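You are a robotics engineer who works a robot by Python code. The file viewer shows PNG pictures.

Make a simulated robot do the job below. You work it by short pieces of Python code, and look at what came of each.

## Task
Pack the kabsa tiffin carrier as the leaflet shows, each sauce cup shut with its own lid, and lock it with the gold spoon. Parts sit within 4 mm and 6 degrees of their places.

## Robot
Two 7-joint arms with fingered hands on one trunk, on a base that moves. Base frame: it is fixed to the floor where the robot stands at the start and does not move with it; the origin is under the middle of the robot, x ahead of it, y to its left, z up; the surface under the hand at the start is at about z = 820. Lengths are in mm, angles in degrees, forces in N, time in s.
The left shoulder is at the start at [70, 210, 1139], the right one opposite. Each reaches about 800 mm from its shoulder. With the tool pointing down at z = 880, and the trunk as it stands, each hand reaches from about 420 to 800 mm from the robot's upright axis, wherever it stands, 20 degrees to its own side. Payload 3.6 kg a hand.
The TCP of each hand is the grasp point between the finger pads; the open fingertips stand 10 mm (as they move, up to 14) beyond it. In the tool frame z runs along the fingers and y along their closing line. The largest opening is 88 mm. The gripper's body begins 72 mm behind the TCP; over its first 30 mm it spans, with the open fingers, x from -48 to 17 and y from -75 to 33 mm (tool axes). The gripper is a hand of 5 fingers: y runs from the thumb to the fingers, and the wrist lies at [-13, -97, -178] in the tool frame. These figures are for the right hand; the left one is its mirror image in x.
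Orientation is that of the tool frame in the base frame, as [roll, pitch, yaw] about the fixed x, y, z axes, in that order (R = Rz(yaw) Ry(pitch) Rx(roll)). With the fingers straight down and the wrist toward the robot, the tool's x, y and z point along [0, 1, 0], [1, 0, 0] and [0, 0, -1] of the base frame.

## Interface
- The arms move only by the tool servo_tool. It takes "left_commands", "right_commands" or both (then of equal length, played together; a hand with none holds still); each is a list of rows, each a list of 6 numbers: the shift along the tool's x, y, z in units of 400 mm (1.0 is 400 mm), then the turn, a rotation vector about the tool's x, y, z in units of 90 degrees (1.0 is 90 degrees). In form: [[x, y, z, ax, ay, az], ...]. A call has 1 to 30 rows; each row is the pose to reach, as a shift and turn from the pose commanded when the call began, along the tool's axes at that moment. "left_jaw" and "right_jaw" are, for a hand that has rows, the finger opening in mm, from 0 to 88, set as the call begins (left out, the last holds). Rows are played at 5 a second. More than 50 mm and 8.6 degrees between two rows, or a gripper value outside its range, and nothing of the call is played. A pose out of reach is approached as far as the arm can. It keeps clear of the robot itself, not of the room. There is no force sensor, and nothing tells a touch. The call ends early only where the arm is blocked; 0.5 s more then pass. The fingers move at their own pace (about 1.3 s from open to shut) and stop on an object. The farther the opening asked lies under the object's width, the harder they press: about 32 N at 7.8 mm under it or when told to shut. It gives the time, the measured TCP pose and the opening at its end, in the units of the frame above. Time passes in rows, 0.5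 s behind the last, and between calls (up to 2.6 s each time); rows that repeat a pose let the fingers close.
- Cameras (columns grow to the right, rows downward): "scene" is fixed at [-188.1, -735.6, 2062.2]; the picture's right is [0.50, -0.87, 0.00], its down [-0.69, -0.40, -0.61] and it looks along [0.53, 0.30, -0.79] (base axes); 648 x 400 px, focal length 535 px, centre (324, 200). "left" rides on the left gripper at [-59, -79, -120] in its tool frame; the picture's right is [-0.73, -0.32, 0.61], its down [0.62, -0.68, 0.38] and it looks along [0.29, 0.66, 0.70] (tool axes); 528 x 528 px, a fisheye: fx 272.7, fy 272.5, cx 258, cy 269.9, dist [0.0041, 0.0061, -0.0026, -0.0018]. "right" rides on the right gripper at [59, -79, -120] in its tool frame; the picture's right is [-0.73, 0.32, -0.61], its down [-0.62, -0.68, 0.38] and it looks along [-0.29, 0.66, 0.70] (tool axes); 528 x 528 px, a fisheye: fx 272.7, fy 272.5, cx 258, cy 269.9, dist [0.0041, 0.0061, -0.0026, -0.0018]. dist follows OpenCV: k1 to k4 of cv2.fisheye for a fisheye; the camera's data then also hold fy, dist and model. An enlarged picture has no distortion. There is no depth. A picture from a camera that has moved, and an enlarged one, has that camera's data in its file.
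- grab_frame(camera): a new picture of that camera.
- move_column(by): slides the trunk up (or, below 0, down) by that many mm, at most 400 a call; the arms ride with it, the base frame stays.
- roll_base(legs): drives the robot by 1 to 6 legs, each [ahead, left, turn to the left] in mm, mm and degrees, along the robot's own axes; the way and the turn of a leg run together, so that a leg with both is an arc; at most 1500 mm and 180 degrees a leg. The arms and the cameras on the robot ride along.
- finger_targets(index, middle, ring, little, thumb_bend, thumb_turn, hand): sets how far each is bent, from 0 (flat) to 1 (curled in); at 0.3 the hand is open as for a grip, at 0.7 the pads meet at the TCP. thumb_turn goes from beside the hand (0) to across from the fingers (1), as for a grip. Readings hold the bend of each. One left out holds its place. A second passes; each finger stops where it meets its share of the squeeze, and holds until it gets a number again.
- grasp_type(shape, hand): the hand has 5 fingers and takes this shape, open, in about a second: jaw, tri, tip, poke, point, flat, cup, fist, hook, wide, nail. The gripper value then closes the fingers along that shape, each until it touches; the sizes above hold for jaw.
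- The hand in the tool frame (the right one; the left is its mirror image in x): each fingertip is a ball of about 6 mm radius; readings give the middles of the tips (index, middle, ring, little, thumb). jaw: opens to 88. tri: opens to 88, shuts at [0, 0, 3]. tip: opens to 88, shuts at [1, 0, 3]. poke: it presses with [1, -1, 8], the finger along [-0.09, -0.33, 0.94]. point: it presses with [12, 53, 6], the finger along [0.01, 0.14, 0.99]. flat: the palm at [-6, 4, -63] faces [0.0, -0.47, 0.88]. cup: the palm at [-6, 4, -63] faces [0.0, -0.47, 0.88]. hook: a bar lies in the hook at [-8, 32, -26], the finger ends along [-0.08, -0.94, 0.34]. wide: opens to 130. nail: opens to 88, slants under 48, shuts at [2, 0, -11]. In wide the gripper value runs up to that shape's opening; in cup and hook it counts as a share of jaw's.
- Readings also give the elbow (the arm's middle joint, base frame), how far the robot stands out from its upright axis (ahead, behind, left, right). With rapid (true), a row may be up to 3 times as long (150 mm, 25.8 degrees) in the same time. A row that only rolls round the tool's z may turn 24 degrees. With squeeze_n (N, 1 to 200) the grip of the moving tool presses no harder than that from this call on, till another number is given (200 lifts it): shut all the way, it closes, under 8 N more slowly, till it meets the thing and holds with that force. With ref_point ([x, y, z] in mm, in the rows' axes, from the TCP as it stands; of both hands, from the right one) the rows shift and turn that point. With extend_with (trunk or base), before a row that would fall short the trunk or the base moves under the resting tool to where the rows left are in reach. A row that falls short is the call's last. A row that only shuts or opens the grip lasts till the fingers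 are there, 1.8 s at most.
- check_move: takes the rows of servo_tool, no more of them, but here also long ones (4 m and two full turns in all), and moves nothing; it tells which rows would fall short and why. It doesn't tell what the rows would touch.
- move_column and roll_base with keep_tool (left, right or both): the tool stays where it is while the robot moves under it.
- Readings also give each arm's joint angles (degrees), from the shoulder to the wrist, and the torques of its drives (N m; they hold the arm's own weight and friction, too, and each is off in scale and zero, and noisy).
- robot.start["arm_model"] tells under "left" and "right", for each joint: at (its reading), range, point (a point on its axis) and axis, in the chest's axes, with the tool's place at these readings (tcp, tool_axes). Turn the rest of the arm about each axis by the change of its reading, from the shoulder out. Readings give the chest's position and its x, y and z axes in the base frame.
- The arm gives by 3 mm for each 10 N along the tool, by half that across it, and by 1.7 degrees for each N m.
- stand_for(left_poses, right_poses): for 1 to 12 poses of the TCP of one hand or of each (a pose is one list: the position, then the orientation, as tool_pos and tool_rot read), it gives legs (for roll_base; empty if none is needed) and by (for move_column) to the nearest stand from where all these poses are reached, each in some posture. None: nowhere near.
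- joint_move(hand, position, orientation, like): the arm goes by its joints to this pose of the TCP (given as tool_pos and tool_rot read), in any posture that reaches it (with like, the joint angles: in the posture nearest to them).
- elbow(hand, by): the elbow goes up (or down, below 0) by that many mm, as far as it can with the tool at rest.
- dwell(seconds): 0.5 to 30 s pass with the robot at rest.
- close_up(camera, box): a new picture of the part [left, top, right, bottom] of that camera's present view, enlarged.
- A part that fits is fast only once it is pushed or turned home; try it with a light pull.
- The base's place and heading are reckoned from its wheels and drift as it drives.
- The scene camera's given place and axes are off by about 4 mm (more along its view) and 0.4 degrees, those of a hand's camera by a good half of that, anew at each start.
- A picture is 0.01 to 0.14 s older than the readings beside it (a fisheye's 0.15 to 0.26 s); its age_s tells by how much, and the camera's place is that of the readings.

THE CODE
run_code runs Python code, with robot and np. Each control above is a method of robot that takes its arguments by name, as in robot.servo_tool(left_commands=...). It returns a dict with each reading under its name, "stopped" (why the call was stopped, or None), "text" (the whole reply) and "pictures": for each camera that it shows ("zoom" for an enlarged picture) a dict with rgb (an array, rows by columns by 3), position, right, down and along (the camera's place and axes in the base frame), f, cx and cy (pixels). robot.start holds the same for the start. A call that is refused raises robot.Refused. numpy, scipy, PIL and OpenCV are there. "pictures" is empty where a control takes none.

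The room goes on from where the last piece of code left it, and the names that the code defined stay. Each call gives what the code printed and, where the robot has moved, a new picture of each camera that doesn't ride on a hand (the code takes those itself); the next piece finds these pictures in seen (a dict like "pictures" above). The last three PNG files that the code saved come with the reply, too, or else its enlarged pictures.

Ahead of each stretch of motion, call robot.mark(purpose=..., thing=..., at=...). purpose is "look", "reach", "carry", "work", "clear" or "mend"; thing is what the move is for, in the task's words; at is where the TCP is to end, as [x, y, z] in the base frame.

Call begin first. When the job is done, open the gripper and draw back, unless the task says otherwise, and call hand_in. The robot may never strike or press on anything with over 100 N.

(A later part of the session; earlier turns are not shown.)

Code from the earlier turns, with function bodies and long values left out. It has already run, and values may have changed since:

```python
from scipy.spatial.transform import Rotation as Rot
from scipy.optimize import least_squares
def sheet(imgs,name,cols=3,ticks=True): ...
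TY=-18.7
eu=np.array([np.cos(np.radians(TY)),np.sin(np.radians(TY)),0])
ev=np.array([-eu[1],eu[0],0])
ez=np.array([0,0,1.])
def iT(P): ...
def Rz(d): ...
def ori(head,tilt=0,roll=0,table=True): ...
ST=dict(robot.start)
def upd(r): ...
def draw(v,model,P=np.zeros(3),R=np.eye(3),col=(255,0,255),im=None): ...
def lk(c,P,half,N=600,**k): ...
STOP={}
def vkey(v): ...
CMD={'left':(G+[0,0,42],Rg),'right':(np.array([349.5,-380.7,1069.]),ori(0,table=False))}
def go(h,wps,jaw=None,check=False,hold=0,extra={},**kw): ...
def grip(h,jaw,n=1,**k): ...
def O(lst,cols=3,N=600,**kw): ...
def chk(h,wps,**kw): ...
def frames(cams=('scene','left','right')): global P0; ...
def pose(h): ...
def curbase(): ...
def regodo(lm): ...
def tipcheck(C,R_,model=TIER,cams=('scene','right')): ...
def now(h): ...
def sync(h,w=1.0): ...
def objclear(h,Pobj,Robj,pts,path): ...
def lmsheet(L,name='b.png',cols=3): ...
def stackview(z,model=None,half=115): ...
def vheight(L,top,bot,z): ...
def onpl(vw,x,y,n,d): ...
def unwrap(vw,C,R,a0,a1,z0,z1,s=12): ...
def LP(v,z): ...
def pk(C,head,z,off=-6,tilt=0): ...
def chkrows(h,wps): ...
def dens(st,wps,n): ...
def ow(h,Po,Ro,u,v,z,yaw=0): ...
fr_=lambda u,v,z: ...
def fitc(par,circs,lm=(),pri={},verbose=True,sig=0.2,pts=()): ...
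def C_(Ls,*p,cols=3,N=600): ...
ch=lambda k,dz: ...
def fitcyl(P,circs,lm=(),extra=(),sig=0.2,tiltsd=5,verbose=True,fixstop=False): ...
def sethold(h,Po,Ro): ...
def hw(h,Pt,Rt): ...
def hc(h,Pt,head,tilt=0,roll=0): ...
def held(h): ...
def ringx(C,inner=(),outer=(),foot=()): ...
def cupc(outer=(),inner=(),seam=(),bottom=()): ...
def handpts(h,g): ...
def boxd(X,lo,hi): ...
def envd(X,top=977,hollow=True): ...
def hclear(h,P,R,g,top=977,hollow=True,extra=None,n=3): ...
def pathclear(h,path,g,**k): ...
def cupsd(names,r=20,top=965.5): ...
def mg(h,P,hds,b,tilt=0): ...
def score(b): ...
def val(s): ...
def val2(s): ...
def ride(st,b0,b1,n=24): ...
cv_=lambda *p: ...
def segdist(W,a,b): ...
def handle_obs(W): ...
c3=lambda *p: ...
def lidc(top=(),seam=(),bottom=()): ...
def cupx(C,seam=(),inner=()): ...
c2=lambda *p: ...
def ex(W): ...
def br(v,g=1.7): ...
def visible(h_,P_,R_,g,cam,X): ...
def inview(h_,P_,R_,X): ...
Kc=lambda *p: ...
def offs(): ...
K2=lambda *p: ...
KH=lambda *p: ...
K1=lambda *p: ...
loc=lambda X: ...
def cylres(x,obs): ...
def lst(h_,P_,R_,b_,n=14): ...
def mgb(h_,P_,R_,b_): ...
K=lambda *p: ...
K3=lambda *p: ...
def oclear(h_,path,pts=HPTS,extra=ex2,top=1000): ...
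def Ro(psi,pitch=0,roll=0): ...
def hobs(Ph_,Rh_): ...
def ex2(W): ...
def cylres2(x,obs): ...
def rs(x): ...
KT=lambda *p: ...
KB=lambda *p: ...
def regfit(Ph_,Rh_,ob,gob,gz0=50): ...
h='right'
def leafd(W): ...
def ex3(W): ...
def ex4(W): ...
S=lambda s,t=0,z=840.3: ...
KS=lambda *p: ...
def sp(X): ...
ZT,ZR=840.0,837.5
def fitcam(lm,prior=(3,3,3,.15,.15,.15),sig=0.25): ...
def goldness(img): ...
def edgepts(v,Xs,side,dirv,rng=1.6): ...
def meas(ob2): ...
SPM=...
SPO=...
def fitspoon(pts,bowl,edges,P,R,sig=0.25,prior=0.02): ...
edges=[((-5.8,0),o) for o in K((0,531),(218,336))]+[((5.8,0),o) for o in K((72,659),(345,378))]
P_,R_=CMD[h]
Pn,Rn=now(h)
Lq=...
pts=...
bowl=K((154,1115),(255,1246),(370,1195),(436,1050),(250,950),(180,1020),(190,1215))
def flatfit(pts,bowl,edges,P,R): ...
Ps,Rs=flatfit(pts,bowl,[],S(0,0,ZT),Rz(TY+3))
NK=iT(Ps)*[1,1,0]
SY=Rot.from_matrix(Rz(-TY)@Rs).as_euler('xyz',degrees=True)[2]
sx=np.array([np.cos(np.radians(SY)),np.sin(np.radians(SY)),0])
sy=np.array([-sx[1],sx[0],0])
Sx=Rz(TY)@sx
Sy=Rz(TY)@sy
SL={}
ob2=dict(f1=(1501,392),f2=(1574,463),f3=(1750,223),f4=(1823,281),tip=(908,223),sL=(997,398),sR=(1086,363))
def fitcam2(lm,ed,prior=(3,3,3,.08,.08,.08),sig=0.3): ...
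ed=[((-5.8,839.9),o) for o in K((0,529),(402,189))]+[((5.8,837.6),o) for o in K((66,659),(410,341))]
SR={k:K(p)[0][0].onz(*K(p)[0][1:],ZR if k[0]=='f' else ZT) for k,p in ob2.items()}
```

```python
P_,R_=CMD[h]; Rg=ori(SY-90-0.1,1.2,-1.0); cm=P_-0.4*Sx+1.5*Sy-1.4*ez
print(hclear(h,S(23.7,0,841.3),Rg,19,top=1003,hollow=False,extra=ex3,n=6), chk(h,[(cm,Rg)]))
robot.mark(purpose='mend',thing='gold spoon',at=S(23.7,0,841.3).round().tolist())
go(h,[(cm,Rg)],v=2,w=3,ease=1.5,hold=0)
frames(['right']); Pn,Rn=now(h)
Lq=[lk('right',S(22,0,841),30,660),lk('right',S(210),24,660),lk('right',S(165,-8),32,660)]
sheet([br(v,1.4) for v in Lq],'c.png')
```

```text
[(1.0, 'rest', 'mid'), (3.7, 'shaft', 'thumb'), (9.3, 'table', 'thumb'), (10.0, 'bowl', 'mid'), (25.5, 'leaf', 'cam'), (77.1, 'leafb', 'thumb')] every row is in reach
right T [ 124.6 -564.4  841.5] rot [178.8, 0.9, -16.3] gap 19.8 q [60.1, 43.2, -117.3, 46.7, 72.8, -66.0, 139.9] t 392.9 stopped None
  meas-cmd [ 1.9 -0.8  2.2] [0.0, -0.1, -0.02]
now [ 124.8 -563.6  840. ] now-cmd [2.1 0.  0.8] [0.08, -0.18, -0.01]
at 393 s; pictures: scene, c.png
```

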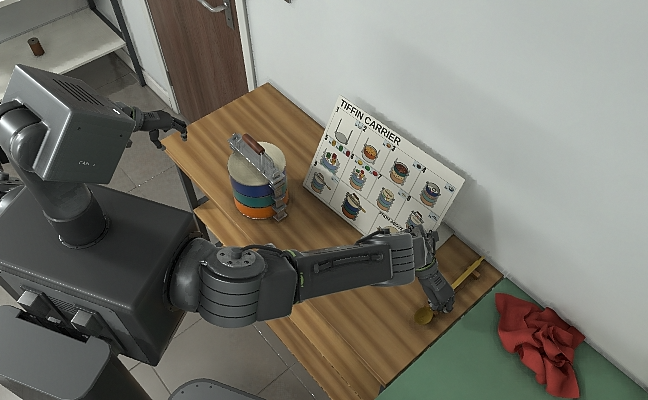

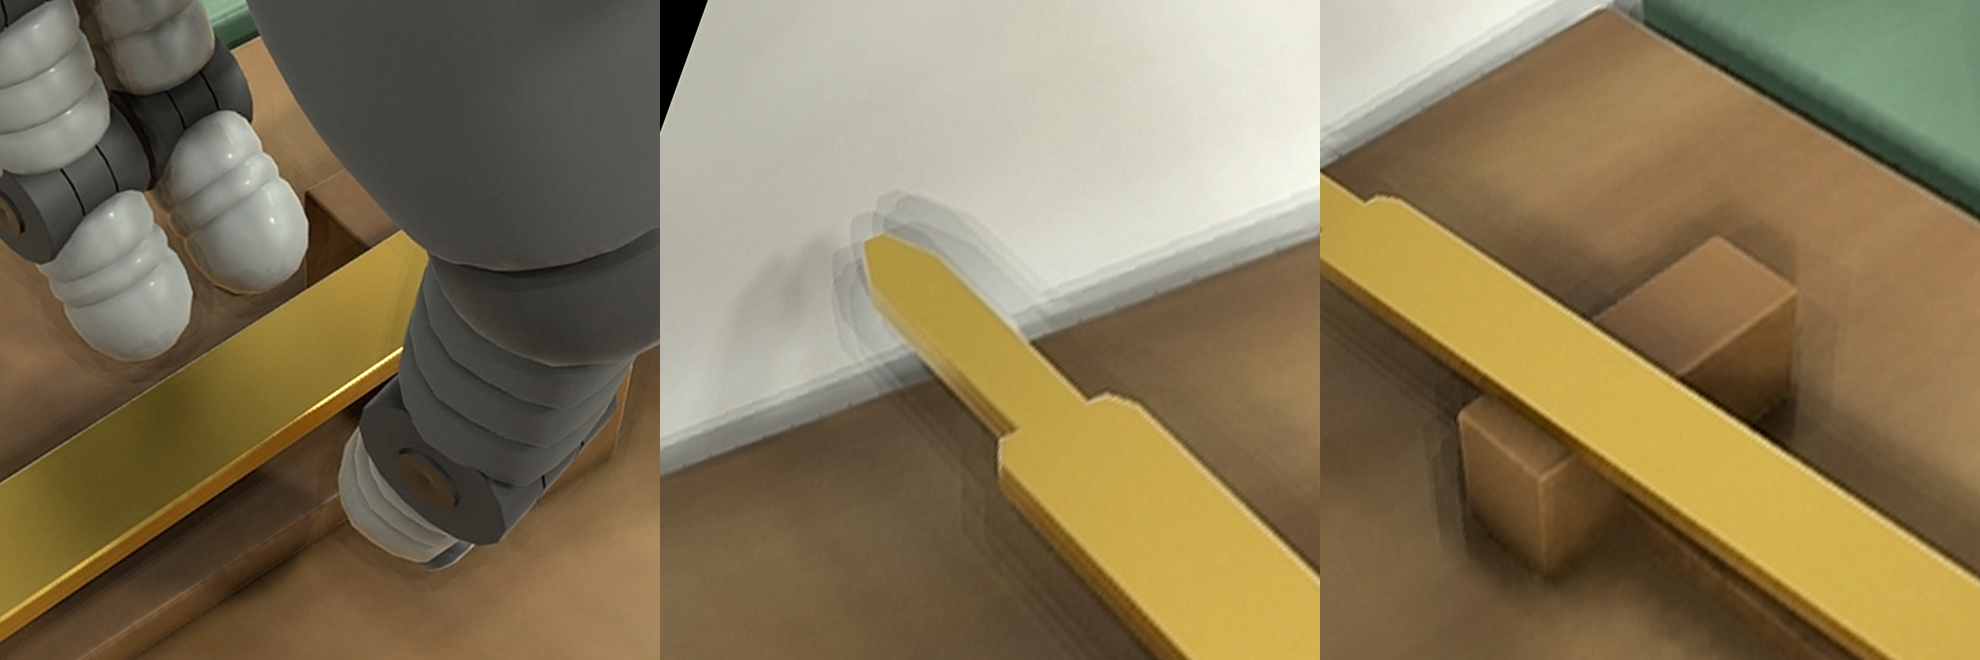

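```python
ob2=dict(f1=(1460,412),f2=(1541,477),f3=(1718,235),f4=(1797,292),tip=(875,238),sL=(999,439),sR=(1106,394))
ed=[((-5.8,839.9),o) for o in K((0,481),(402,229))]+[((5.8,837.6),o) for o in K((0,641),(400,375))]
sh=fitcam2([(SR[k],K(p)[0]) for k,p in ob2.items()],ed)
sh=fitcam2([(SL[k],K(p)[0]) for k,p in ob2.items()],ed)
print('rest face',[sp(Lq[0].onz(a,c,ZR)).tolist() for a,c in((307,191),(369,247))],ST['right_fingertips'])
```

```text
stop [ 0.9  0.1  0.2 -0.1 -0.   0.2] world shift [-0.8 -0.4  0.4] 
 res [-0.0, -0.3, -0.0, 0.0, 0.1, -0.1, 0.1, -0.3, 0.1, -0.2, 0.1, -0.1, 0.3, -0.0, -0.5, -0.4, -0.3, -0.0]
TCP [ 24.6  -1.2 840.4]
stop [ 0.9  0.1  0.1 -0.1  0.   0.2] world shift [-0.8 -0.3  0.4] 
 res [0.1, 0.1, -0.0, -0.2, 0.1, -0.5, 0.2, -0.9, 0.2, 0.1, 0.1, 0.1, 0.1, 0.1, -0.5, -0.5, -0.4, -0.1]
TCP [ 24.5  -1.2 840.4]
rest face [[8.8, -18.3, 837.5], [9.2, -8.4, 837.5]] [[7.1, 16.1, 2.3], [-6.3, 15.9, 2.7], [-20.4, -5.7, -46.0], [-31.2, -6.6, -52.0], [-0.8, -16.7, 2.9]]
at 393 s; pictures: none, as the robot has not moved
```

```python
robot.mark(purpose='reach',thing='gold spoon',at=S(24,0,841).round().tolist())
grip(h,0,squeeze_n=9)
def looksp(dz=0):
    global Lq,Pn,Rn
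    frames(['right','scene']); Pn,Rn=now(h)
    Lq=[lk('right',S(22,0,841+dz),30,660),lk('right',S(205,0,840+dz),34,660),lk('right',S(165,-4,840+dz*.5),36,660),lk('scene',S(-10,0,840+dz),50,660),lk('scene',S(190,0,840+dz),50,660),lk('right',S(-30,0,840+dz),40,660)]
    sheet([br(v,1.4) for v in Lq],'c.png')
looksp()
```

```text
right T [ 124.6 -564.3  841.4] rot [178.8, 0.9, -16.2] gap 5.5 q [60.1, 43.2, -117.3, 46.8, 72.8, -66.0, 139.9] t 394.2 stopped None
[[7.6, 8.5, 3.0], [-7.8, 9.5, 4.3], [-20.5, -6.7, -48.9], [-29.5, -7.2, -54.2], [0.0, -10.9, 3.8]]
now [ 124.7 -563.4  840. ] now-cmd [2.  0.2 0.7] [0.07, -0.16, 0.07]
at 394 s; pictures: scene, c.png
```

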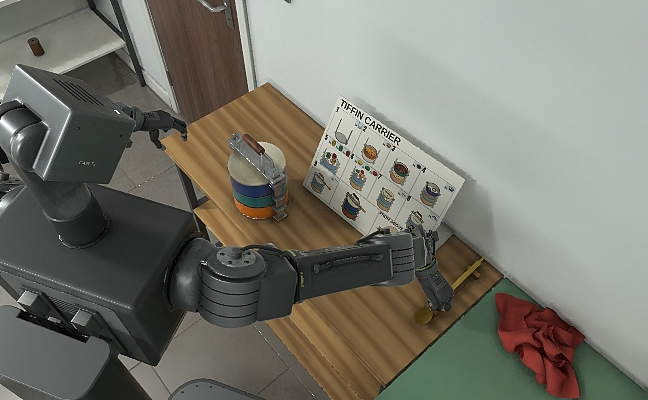

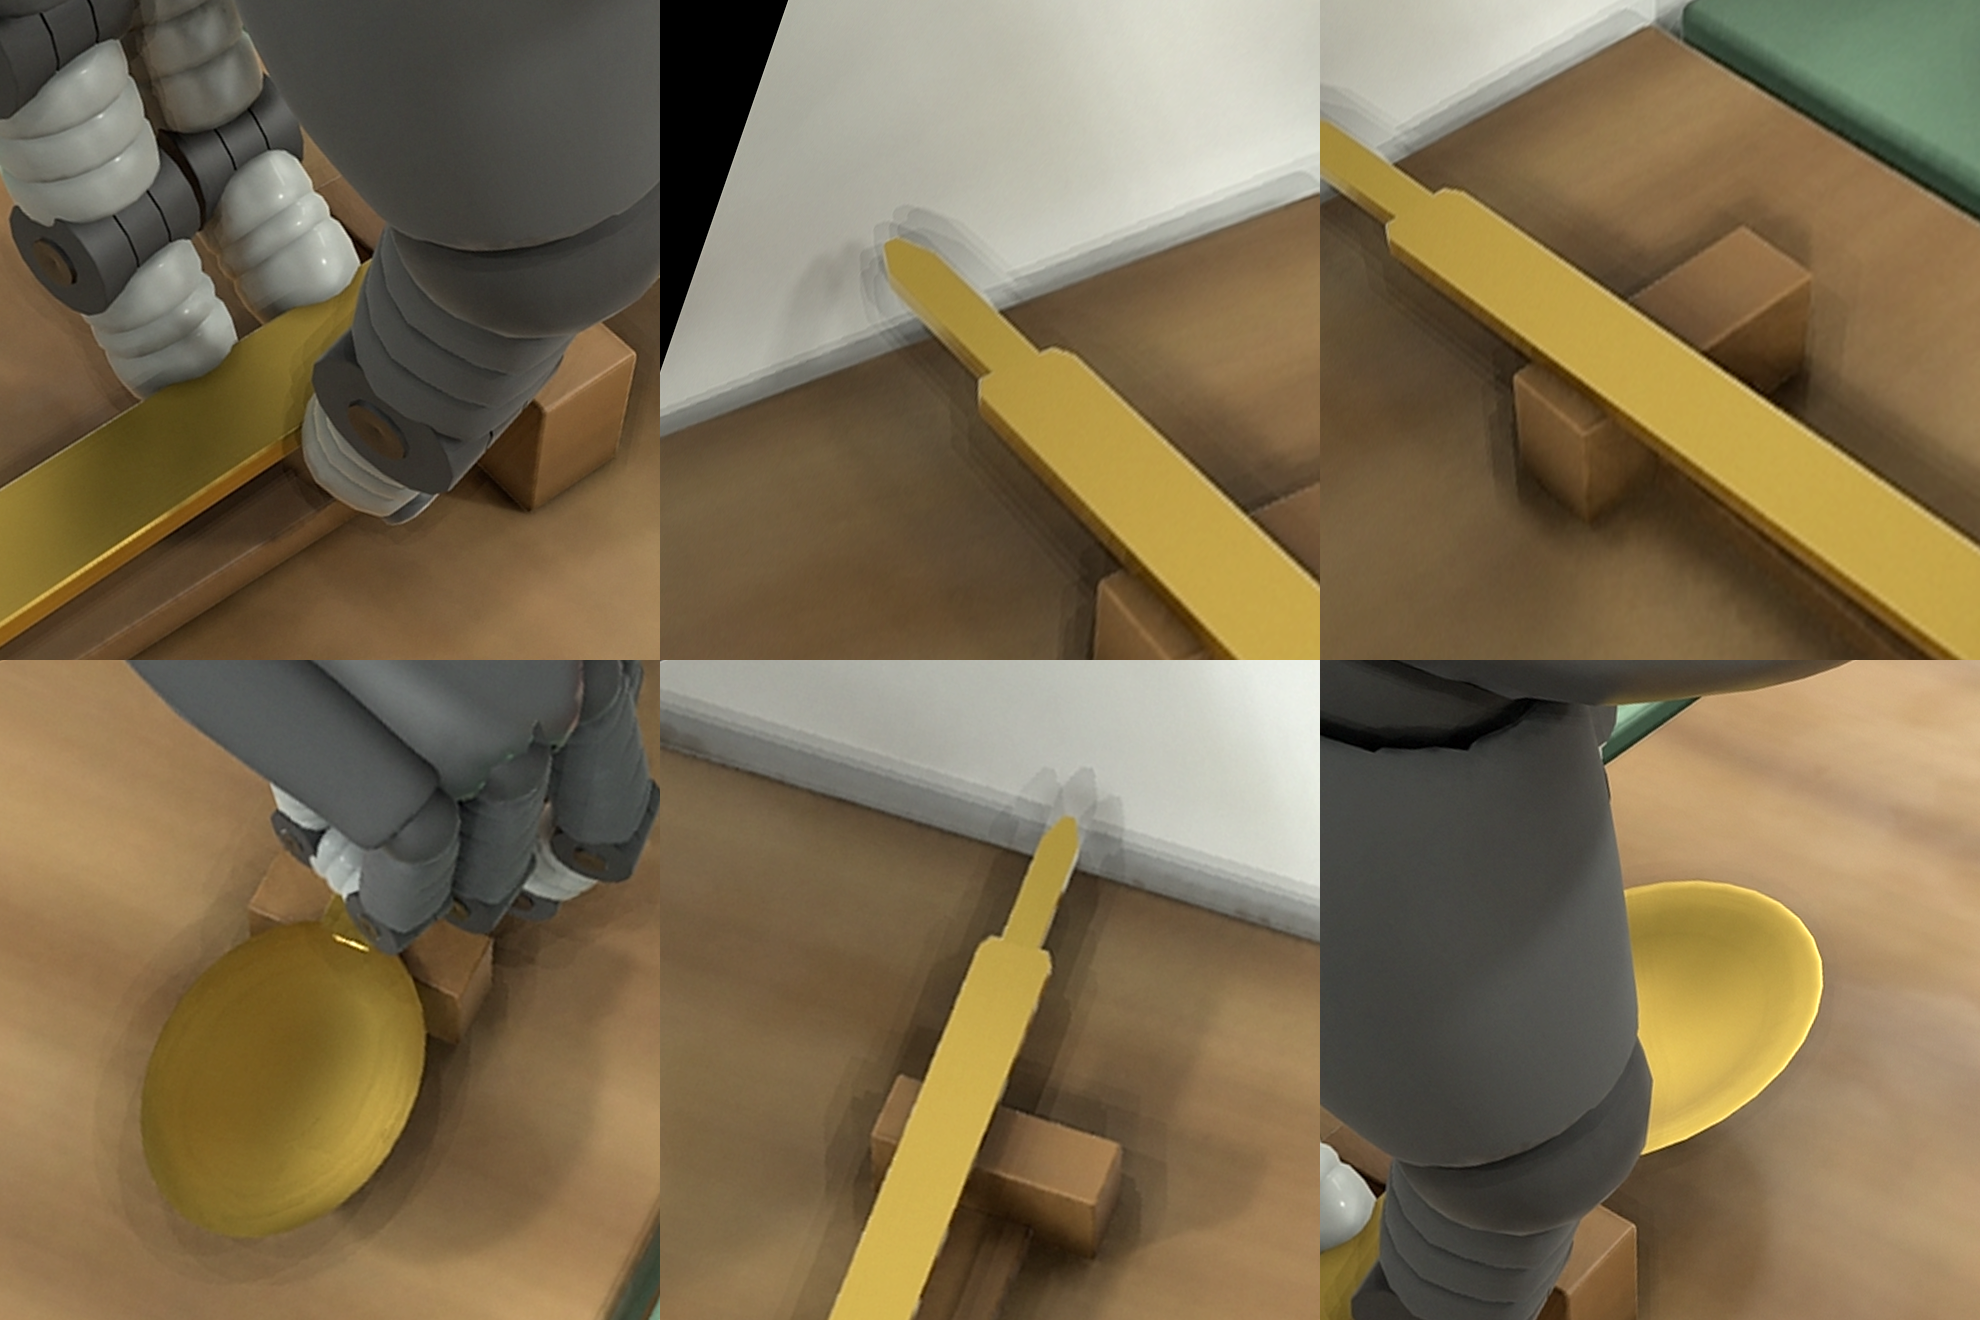

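```python
P_,R_=CMD[h]
robot.mark(purpose='carry',thing='gold spoon',at=(P_+ez*10).round().tolist())
go(h,[(P_+ez*10,R_)],v=4,ease=1.5,hold=2)
print(ST['right_fingertips'])
looksp(10)
```

```text
right T [ 123.7 -563.3  850.3] rot [178.8, 0.9, -16.2] gap 5.7 q [61.9, 45.2, -117.4, 50.5, 71.7, -67.4, 141.1] t 395.5 stopped None
  meas-cmd [1.  0.3 1. ] [0.0, -0.1, 0.08]
[[7.6, 8.5, 3.0], [-7.1, 7.7, 2.8], [-21.3, -5.7, -54.1], [-30.3, -5.2, -58.8], [0.8, -10.8, 3.6]]
now [ 124.7 -562.8  851.1] now-cmd [1.9 0.8 1.9] [-0.08, -0.01, 0.03]
at 396 s; pictures: scene, c.png
```

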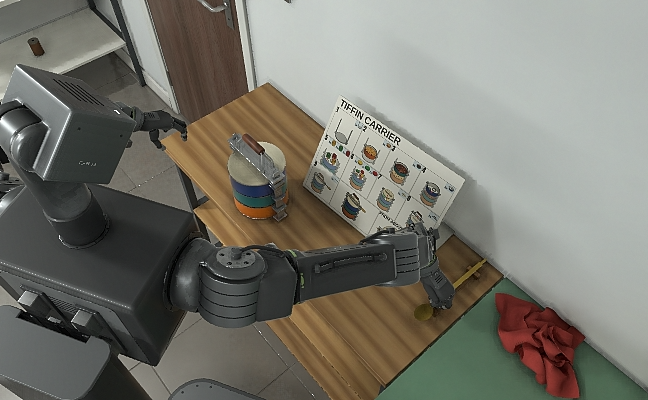

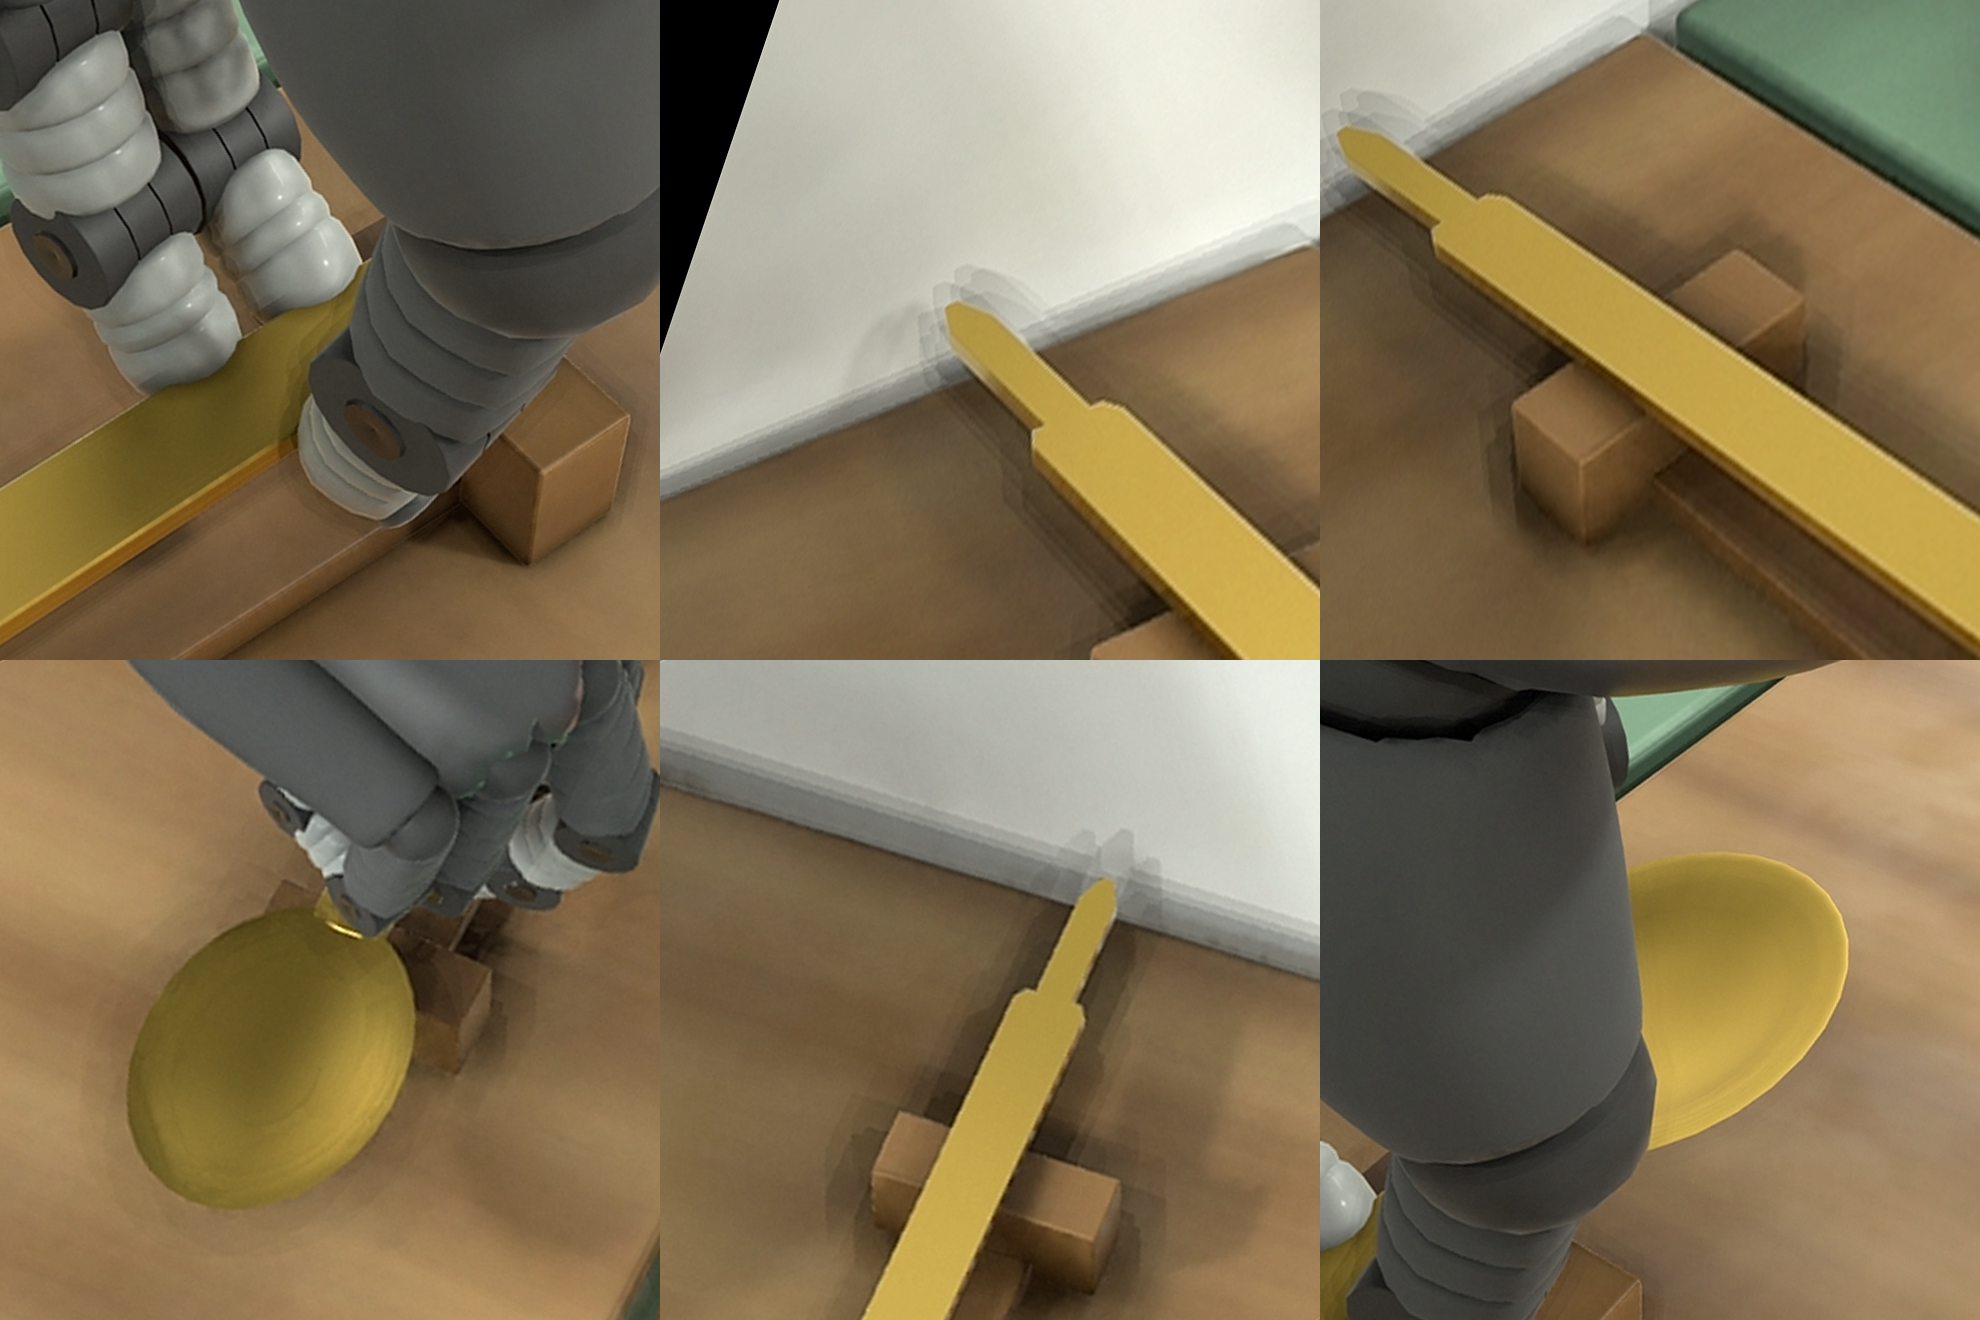

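```python
pts=O(Lq,N=660,tip=[(953,304),(1107,880)],sL=[(1032,432),(1027,990)],sR=[(1104,402),(1078,1002)],cL=[(1034,459),(1014,1001)],cR=[(1124,407),(1085,1020)],bL=[(1042,426)],bR=[(1091,407)])
bowl=K((127,1090),(215,1209),(345,1160),(415,1020),(225,925),(150,1000),(1848,950),(1725,852),(1800,1063),(1680,1141),(1640,866))
edges=[((-5.8,-0.1),o) for o in K((0,486),(140,398))]+[((5.8,-2.4),o) for o in K((0,645),(298,452))]
Ps,Rs=fitspoon(pts,bowl,edges,S(0,0,850),Rz(TY+SY))
def rep():
    for s in(24,161,172): print(s,[sp(Ps+Rs@np.array([s,t,z])).tolist() for t,z in((5.8,-2.5),(0,-1.25),(-5.8,-2.5))])
    print('tips in spoon',[ (Rs.T@(Pn+Rn@f-Ps)).round(1).tolist() for f in np.array(ST['right_fingertips'])[[0,1,4]]])
rep()
sheet([draw(v,SPO,Ps,Rs,im=br(v,1.4)) for v in Lq],'c.png')
```

```text
neck [ 100.5 -561.6  852.4] tip [ 324.1 -562.1  836. ] roll,pitch,yaw [-1.8  4.2 -0.1] sd [0.1 0.1 0.2 0.7 0.2 0.1] 
 res [0.2, 0.5, 0.0, -0.3, 0.3, 0.4, -0.3, -0.4, 0.1, 0.2, 0.3, 0.2, 0.1, -0.8, -0.3, -0.8, 0.3, 0.4, -0.3, -0.6, 0.6, 0.4, 0.1, 0.3, -0.2, 0.8, 0.3, 0.4, 0.6, 0.2, 0.3, 0.4, -0.0, -0.0, -0.2, -0.1, -0.2, 0.0, 0.3]
24 [[25.1, 6.8, 847.9], [24.9, 1.0, 849.4], [24.6, -4.8, 848.3]]
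161 [[161.6, 0.6, 838.0], [161.4, -5.2, 839.4], [161.1, -11.0, 838.3]]
172 [[172.5, 0.1, 837.2], [172.4, -5.7, 838.6], [172.0, -11.5, 837.5]]
tips in spoon [[32.3, -9.3, -2.1], [17.6, -9.1, -2.7], [24.7, 9.7, -3.0]]
at 396 s; pictures: c.png
```

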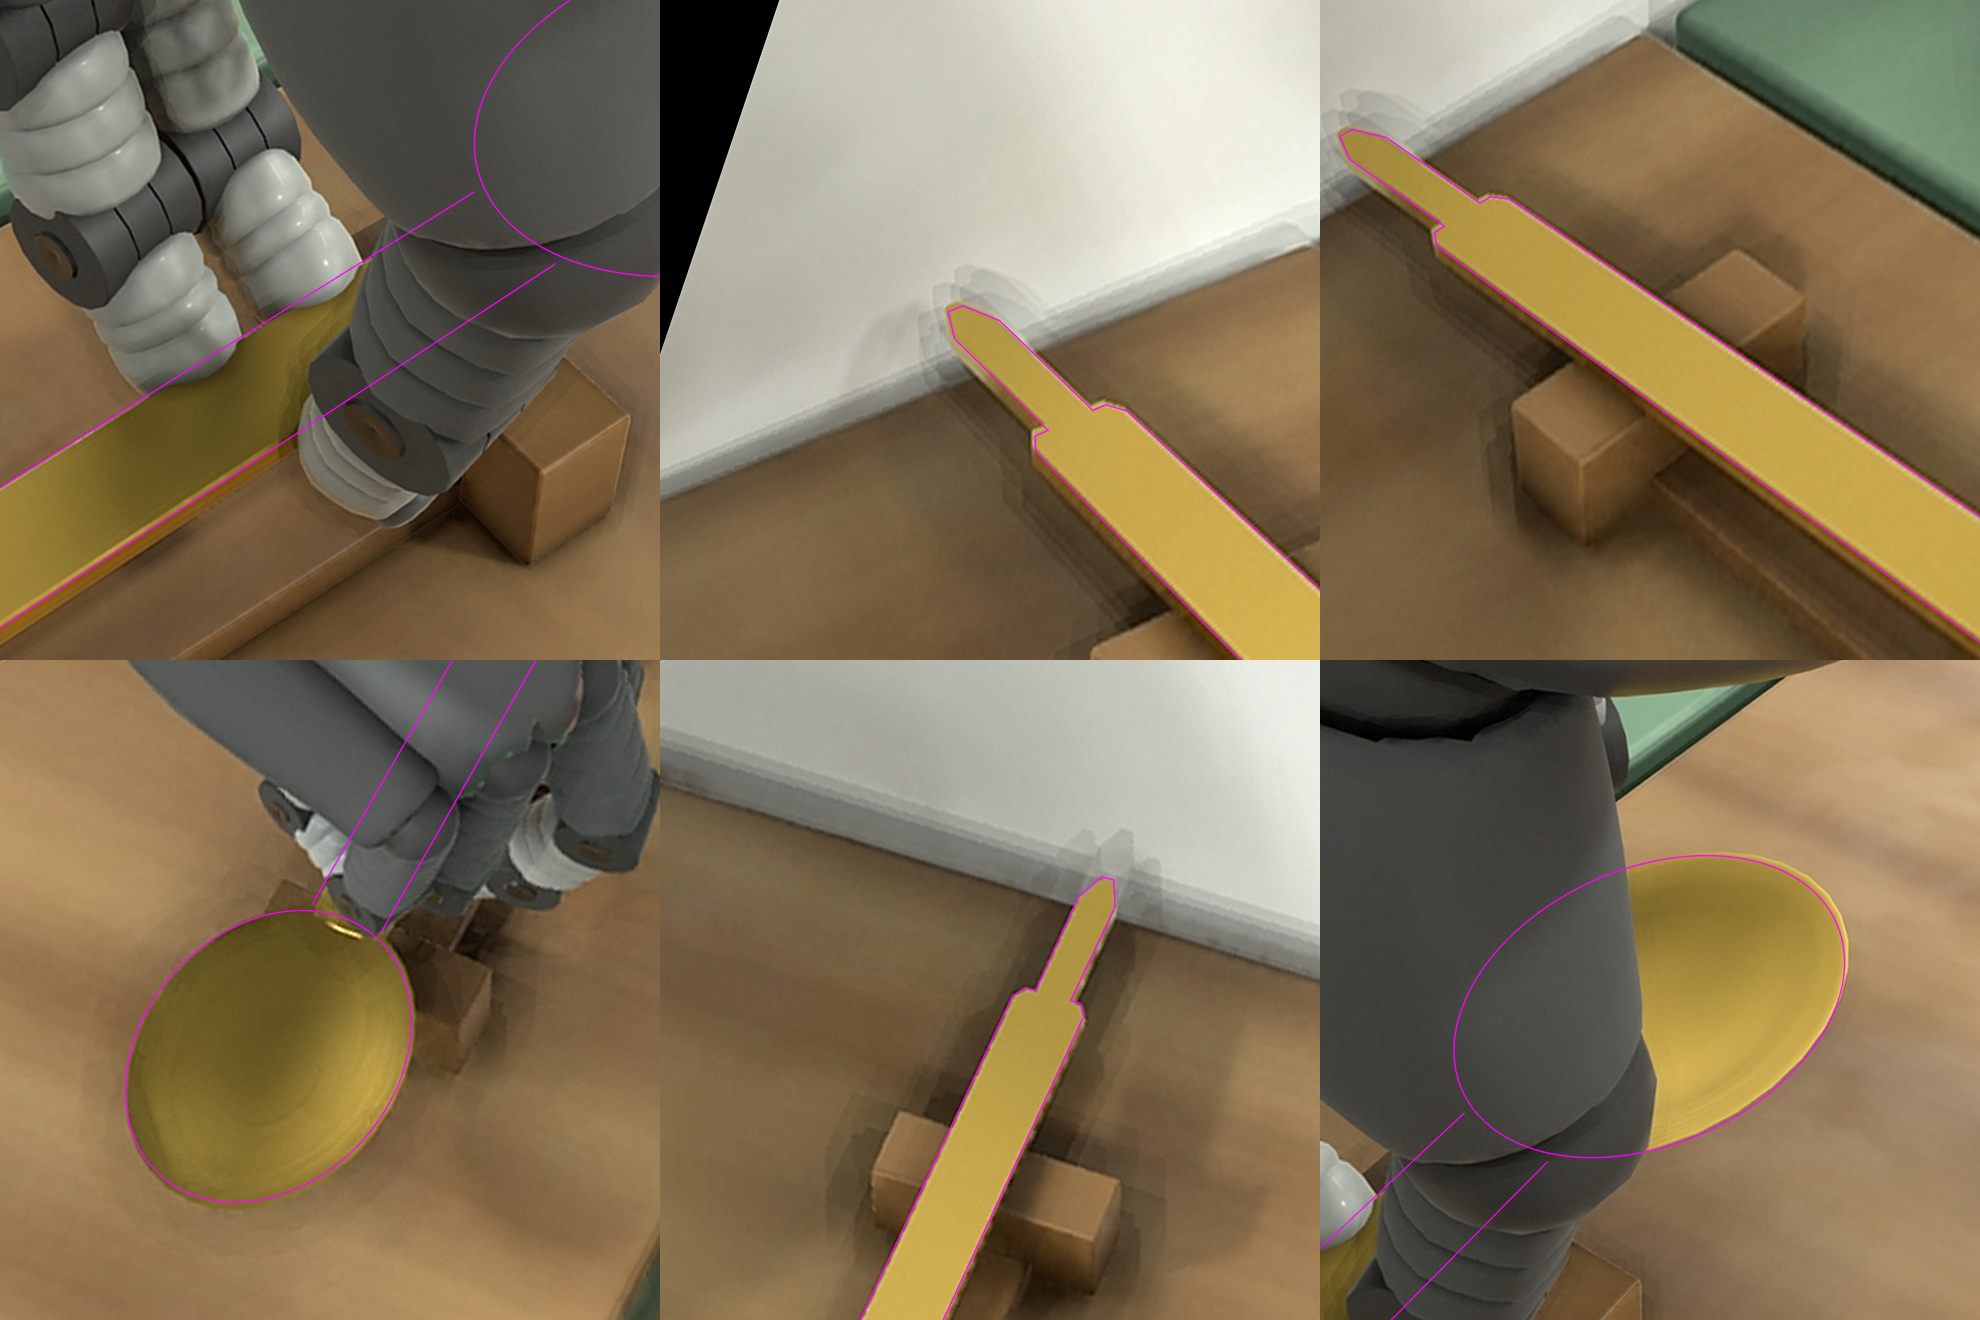

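```python
P_,R_=CMD[h]; Rg=ori(SY-90-0.1,1.2,6.0)
robot.mark(purpose='carry',thing='gold spoon',at=(P_+ez*4).round().tolist())
go(h,[(P_+ez*4-Sx*1,Rg)],v=4,w=2,ease=1.5,hold=2)
print(ST['right_fingertips'])
looksp(12)
```

```text
right T [ 121.9 -565.5  855.5] rot [178.8, -6.1, -16.1] gap 5.7 q [63.5, 49.2, -119.1, 60.4, 63.6, -65.8, 153.6] t 397.3 stopped None
  meas-cmd [ 0.2 -1.8  2.2] [0.0, -0.1, 0.18]
[[7.6, 8.5, 3.0], [-7.1, 7.7, 2.8], [-21.0, -4.1, -54.5], [-30.3, -5.2, -58.8], [0.8, -10.8, 3.6]]
now [ 123.4 -563.9  855.2] now-cmd [ 1.6 -0.2  2. ] [-0.16, -0.21, 0.12]
at 397 s; pictures: scene, c.png
```

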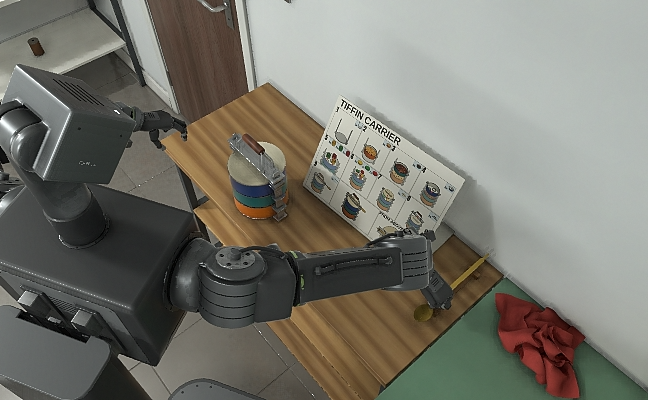

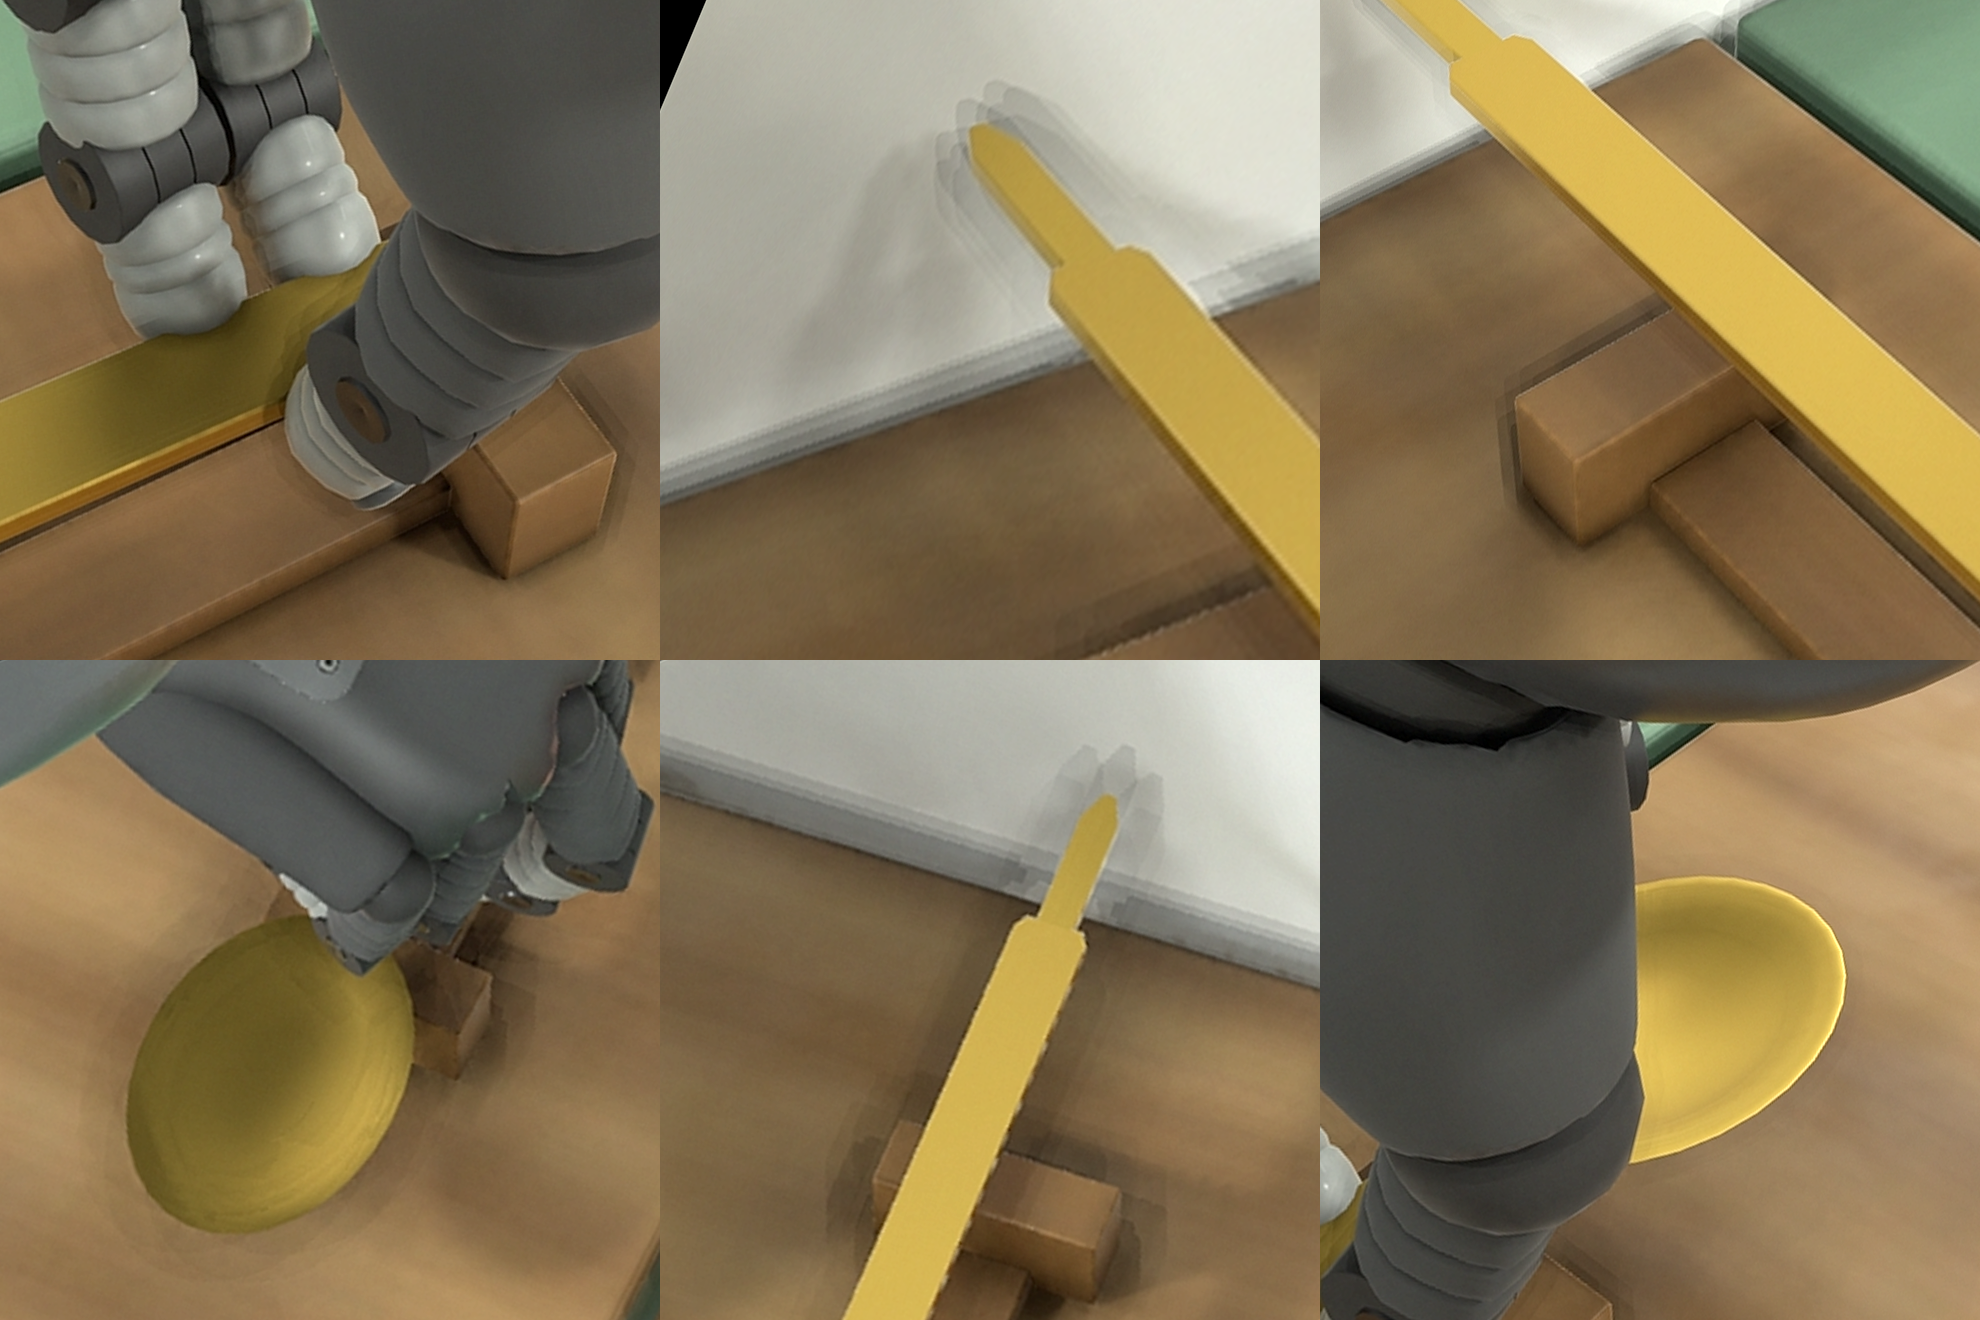

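```python
pts=O(Lq,N=660,tip=[(978,127),(1110,796)],sL=[(1052,267),(1026,916)],sR=[(1132,247),(1080,930)],cL=[(1051,297),(1014,928)],cR=[(1154,256),(1086,946)],bL=[(1063,263)],bR=[(1115,251)])
bowl=K((126,1115),(215,1234),(345,1180),(414,1030),(225,937),(150,1015),(1845,980),(1730,877),(1800,1082),(1680,1153),(1640,885))
edges=[((-5.8,-0.1),o) for o in K((0,400),(135,343))]+[((5.8,-2.4),o) for o in K((0,541),(283,415))]
Ps,Rs=fitspoon(pts,bowl,edges,S(0,0,854),Rz(TY+SY)); rep()
def intool():
    p=Rn.T@(Ps-Pn); r=Rn.T@Rs; print('in tool neck',p.round(1),'tip',(p+r@[224.2,0,0]).round(1),'rpy',Rot.from_matrix(np.diag([1,-1,-1])@r).as_euler('xyz',degrees=True).round(2)); return p,r
HS=intool()
def tipview(half=24):
    "view of the held spoon's tip, aimed by the hand's pose, and the fingers"
    Pn_,Rn_=now(h); p,r=HS
    return [lk('right',Pn_+Rn_@(p+r@np.array([s,0,0.])),hf,660) for s,hf in((210,half),(25,30))]
A=tipview()
upd(robot.dwell(seconds=2)); frames(['right']); B=tipview()
sheet([br(v,1.4) for v in A+B],'c.png',cols=2); print(ST['right_fingertips'])
```

```text
neck [  98.4 -562.2  854.3] tip [ 322.4 -563.   863.6] roll,pitch,yaw [-0.6 -2.4 -0.2] sd [0.1 0.1 0.2 0.7 0.2 0. ] 
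 res [0.1, 0.2, 0.1, -0.6, 0.0, 0.7, 0.1, -0.5, -0.0, 0.1, 0.4, -0.1, 0.0, -0.6, -0.1, -0.9, 0.0, 0.1, -0.0, -0.3, 0.4, 0.6, 0.2, 0.2, -0.4, 0.1, -0.1, 0.6, 0.7, 0.3, -0.2, -0.0, 0.1, 0.4, -0.3, -0.1, -0.1, -0.2, -0.2]
24 [[23.3, 6.3, 852.7], [23.0, 0.5, 854.0], [22.7, -5.3, 852.8]]
161 [[160.0, -0.1, 858.4], [159.7, -5.9, 859.7], [159.5, -11.7, 858.5]]
172 [[171.0, -0.6, 858.9], [170.7, -6.4, 860.2], [170.5, -12.2, 859.0]]
tips in spoon [[33.2, -9.8, -2.5], [18.5, -9.6, -3.3], [25.5, 9.2, -3.7]]
in tool neck [-24.8  -2.7  -1.8] tip [198.6   7.5  13.4] rpy [ 0.5  3.9 -2.6]
now [ 123.4 -563.9  855.2] now-cmd [ 1.6 -0.2  2. ] [-0.16, -0.21, 0.12]
now [ 123.5 -564.   855.2] now-cmd [ 1.7 -0.3  1.9] [-0.16, -0.19, 0.13]
[[7.6, 8.5, 3.0], [-7.5, 7.6, 4.2], [-21.0, -4.1, -54.5], [-30.3, -5.2, -58.8], [0.0, -11.1, 2.7]]
at 399 s; pictures: scene, c.png
```

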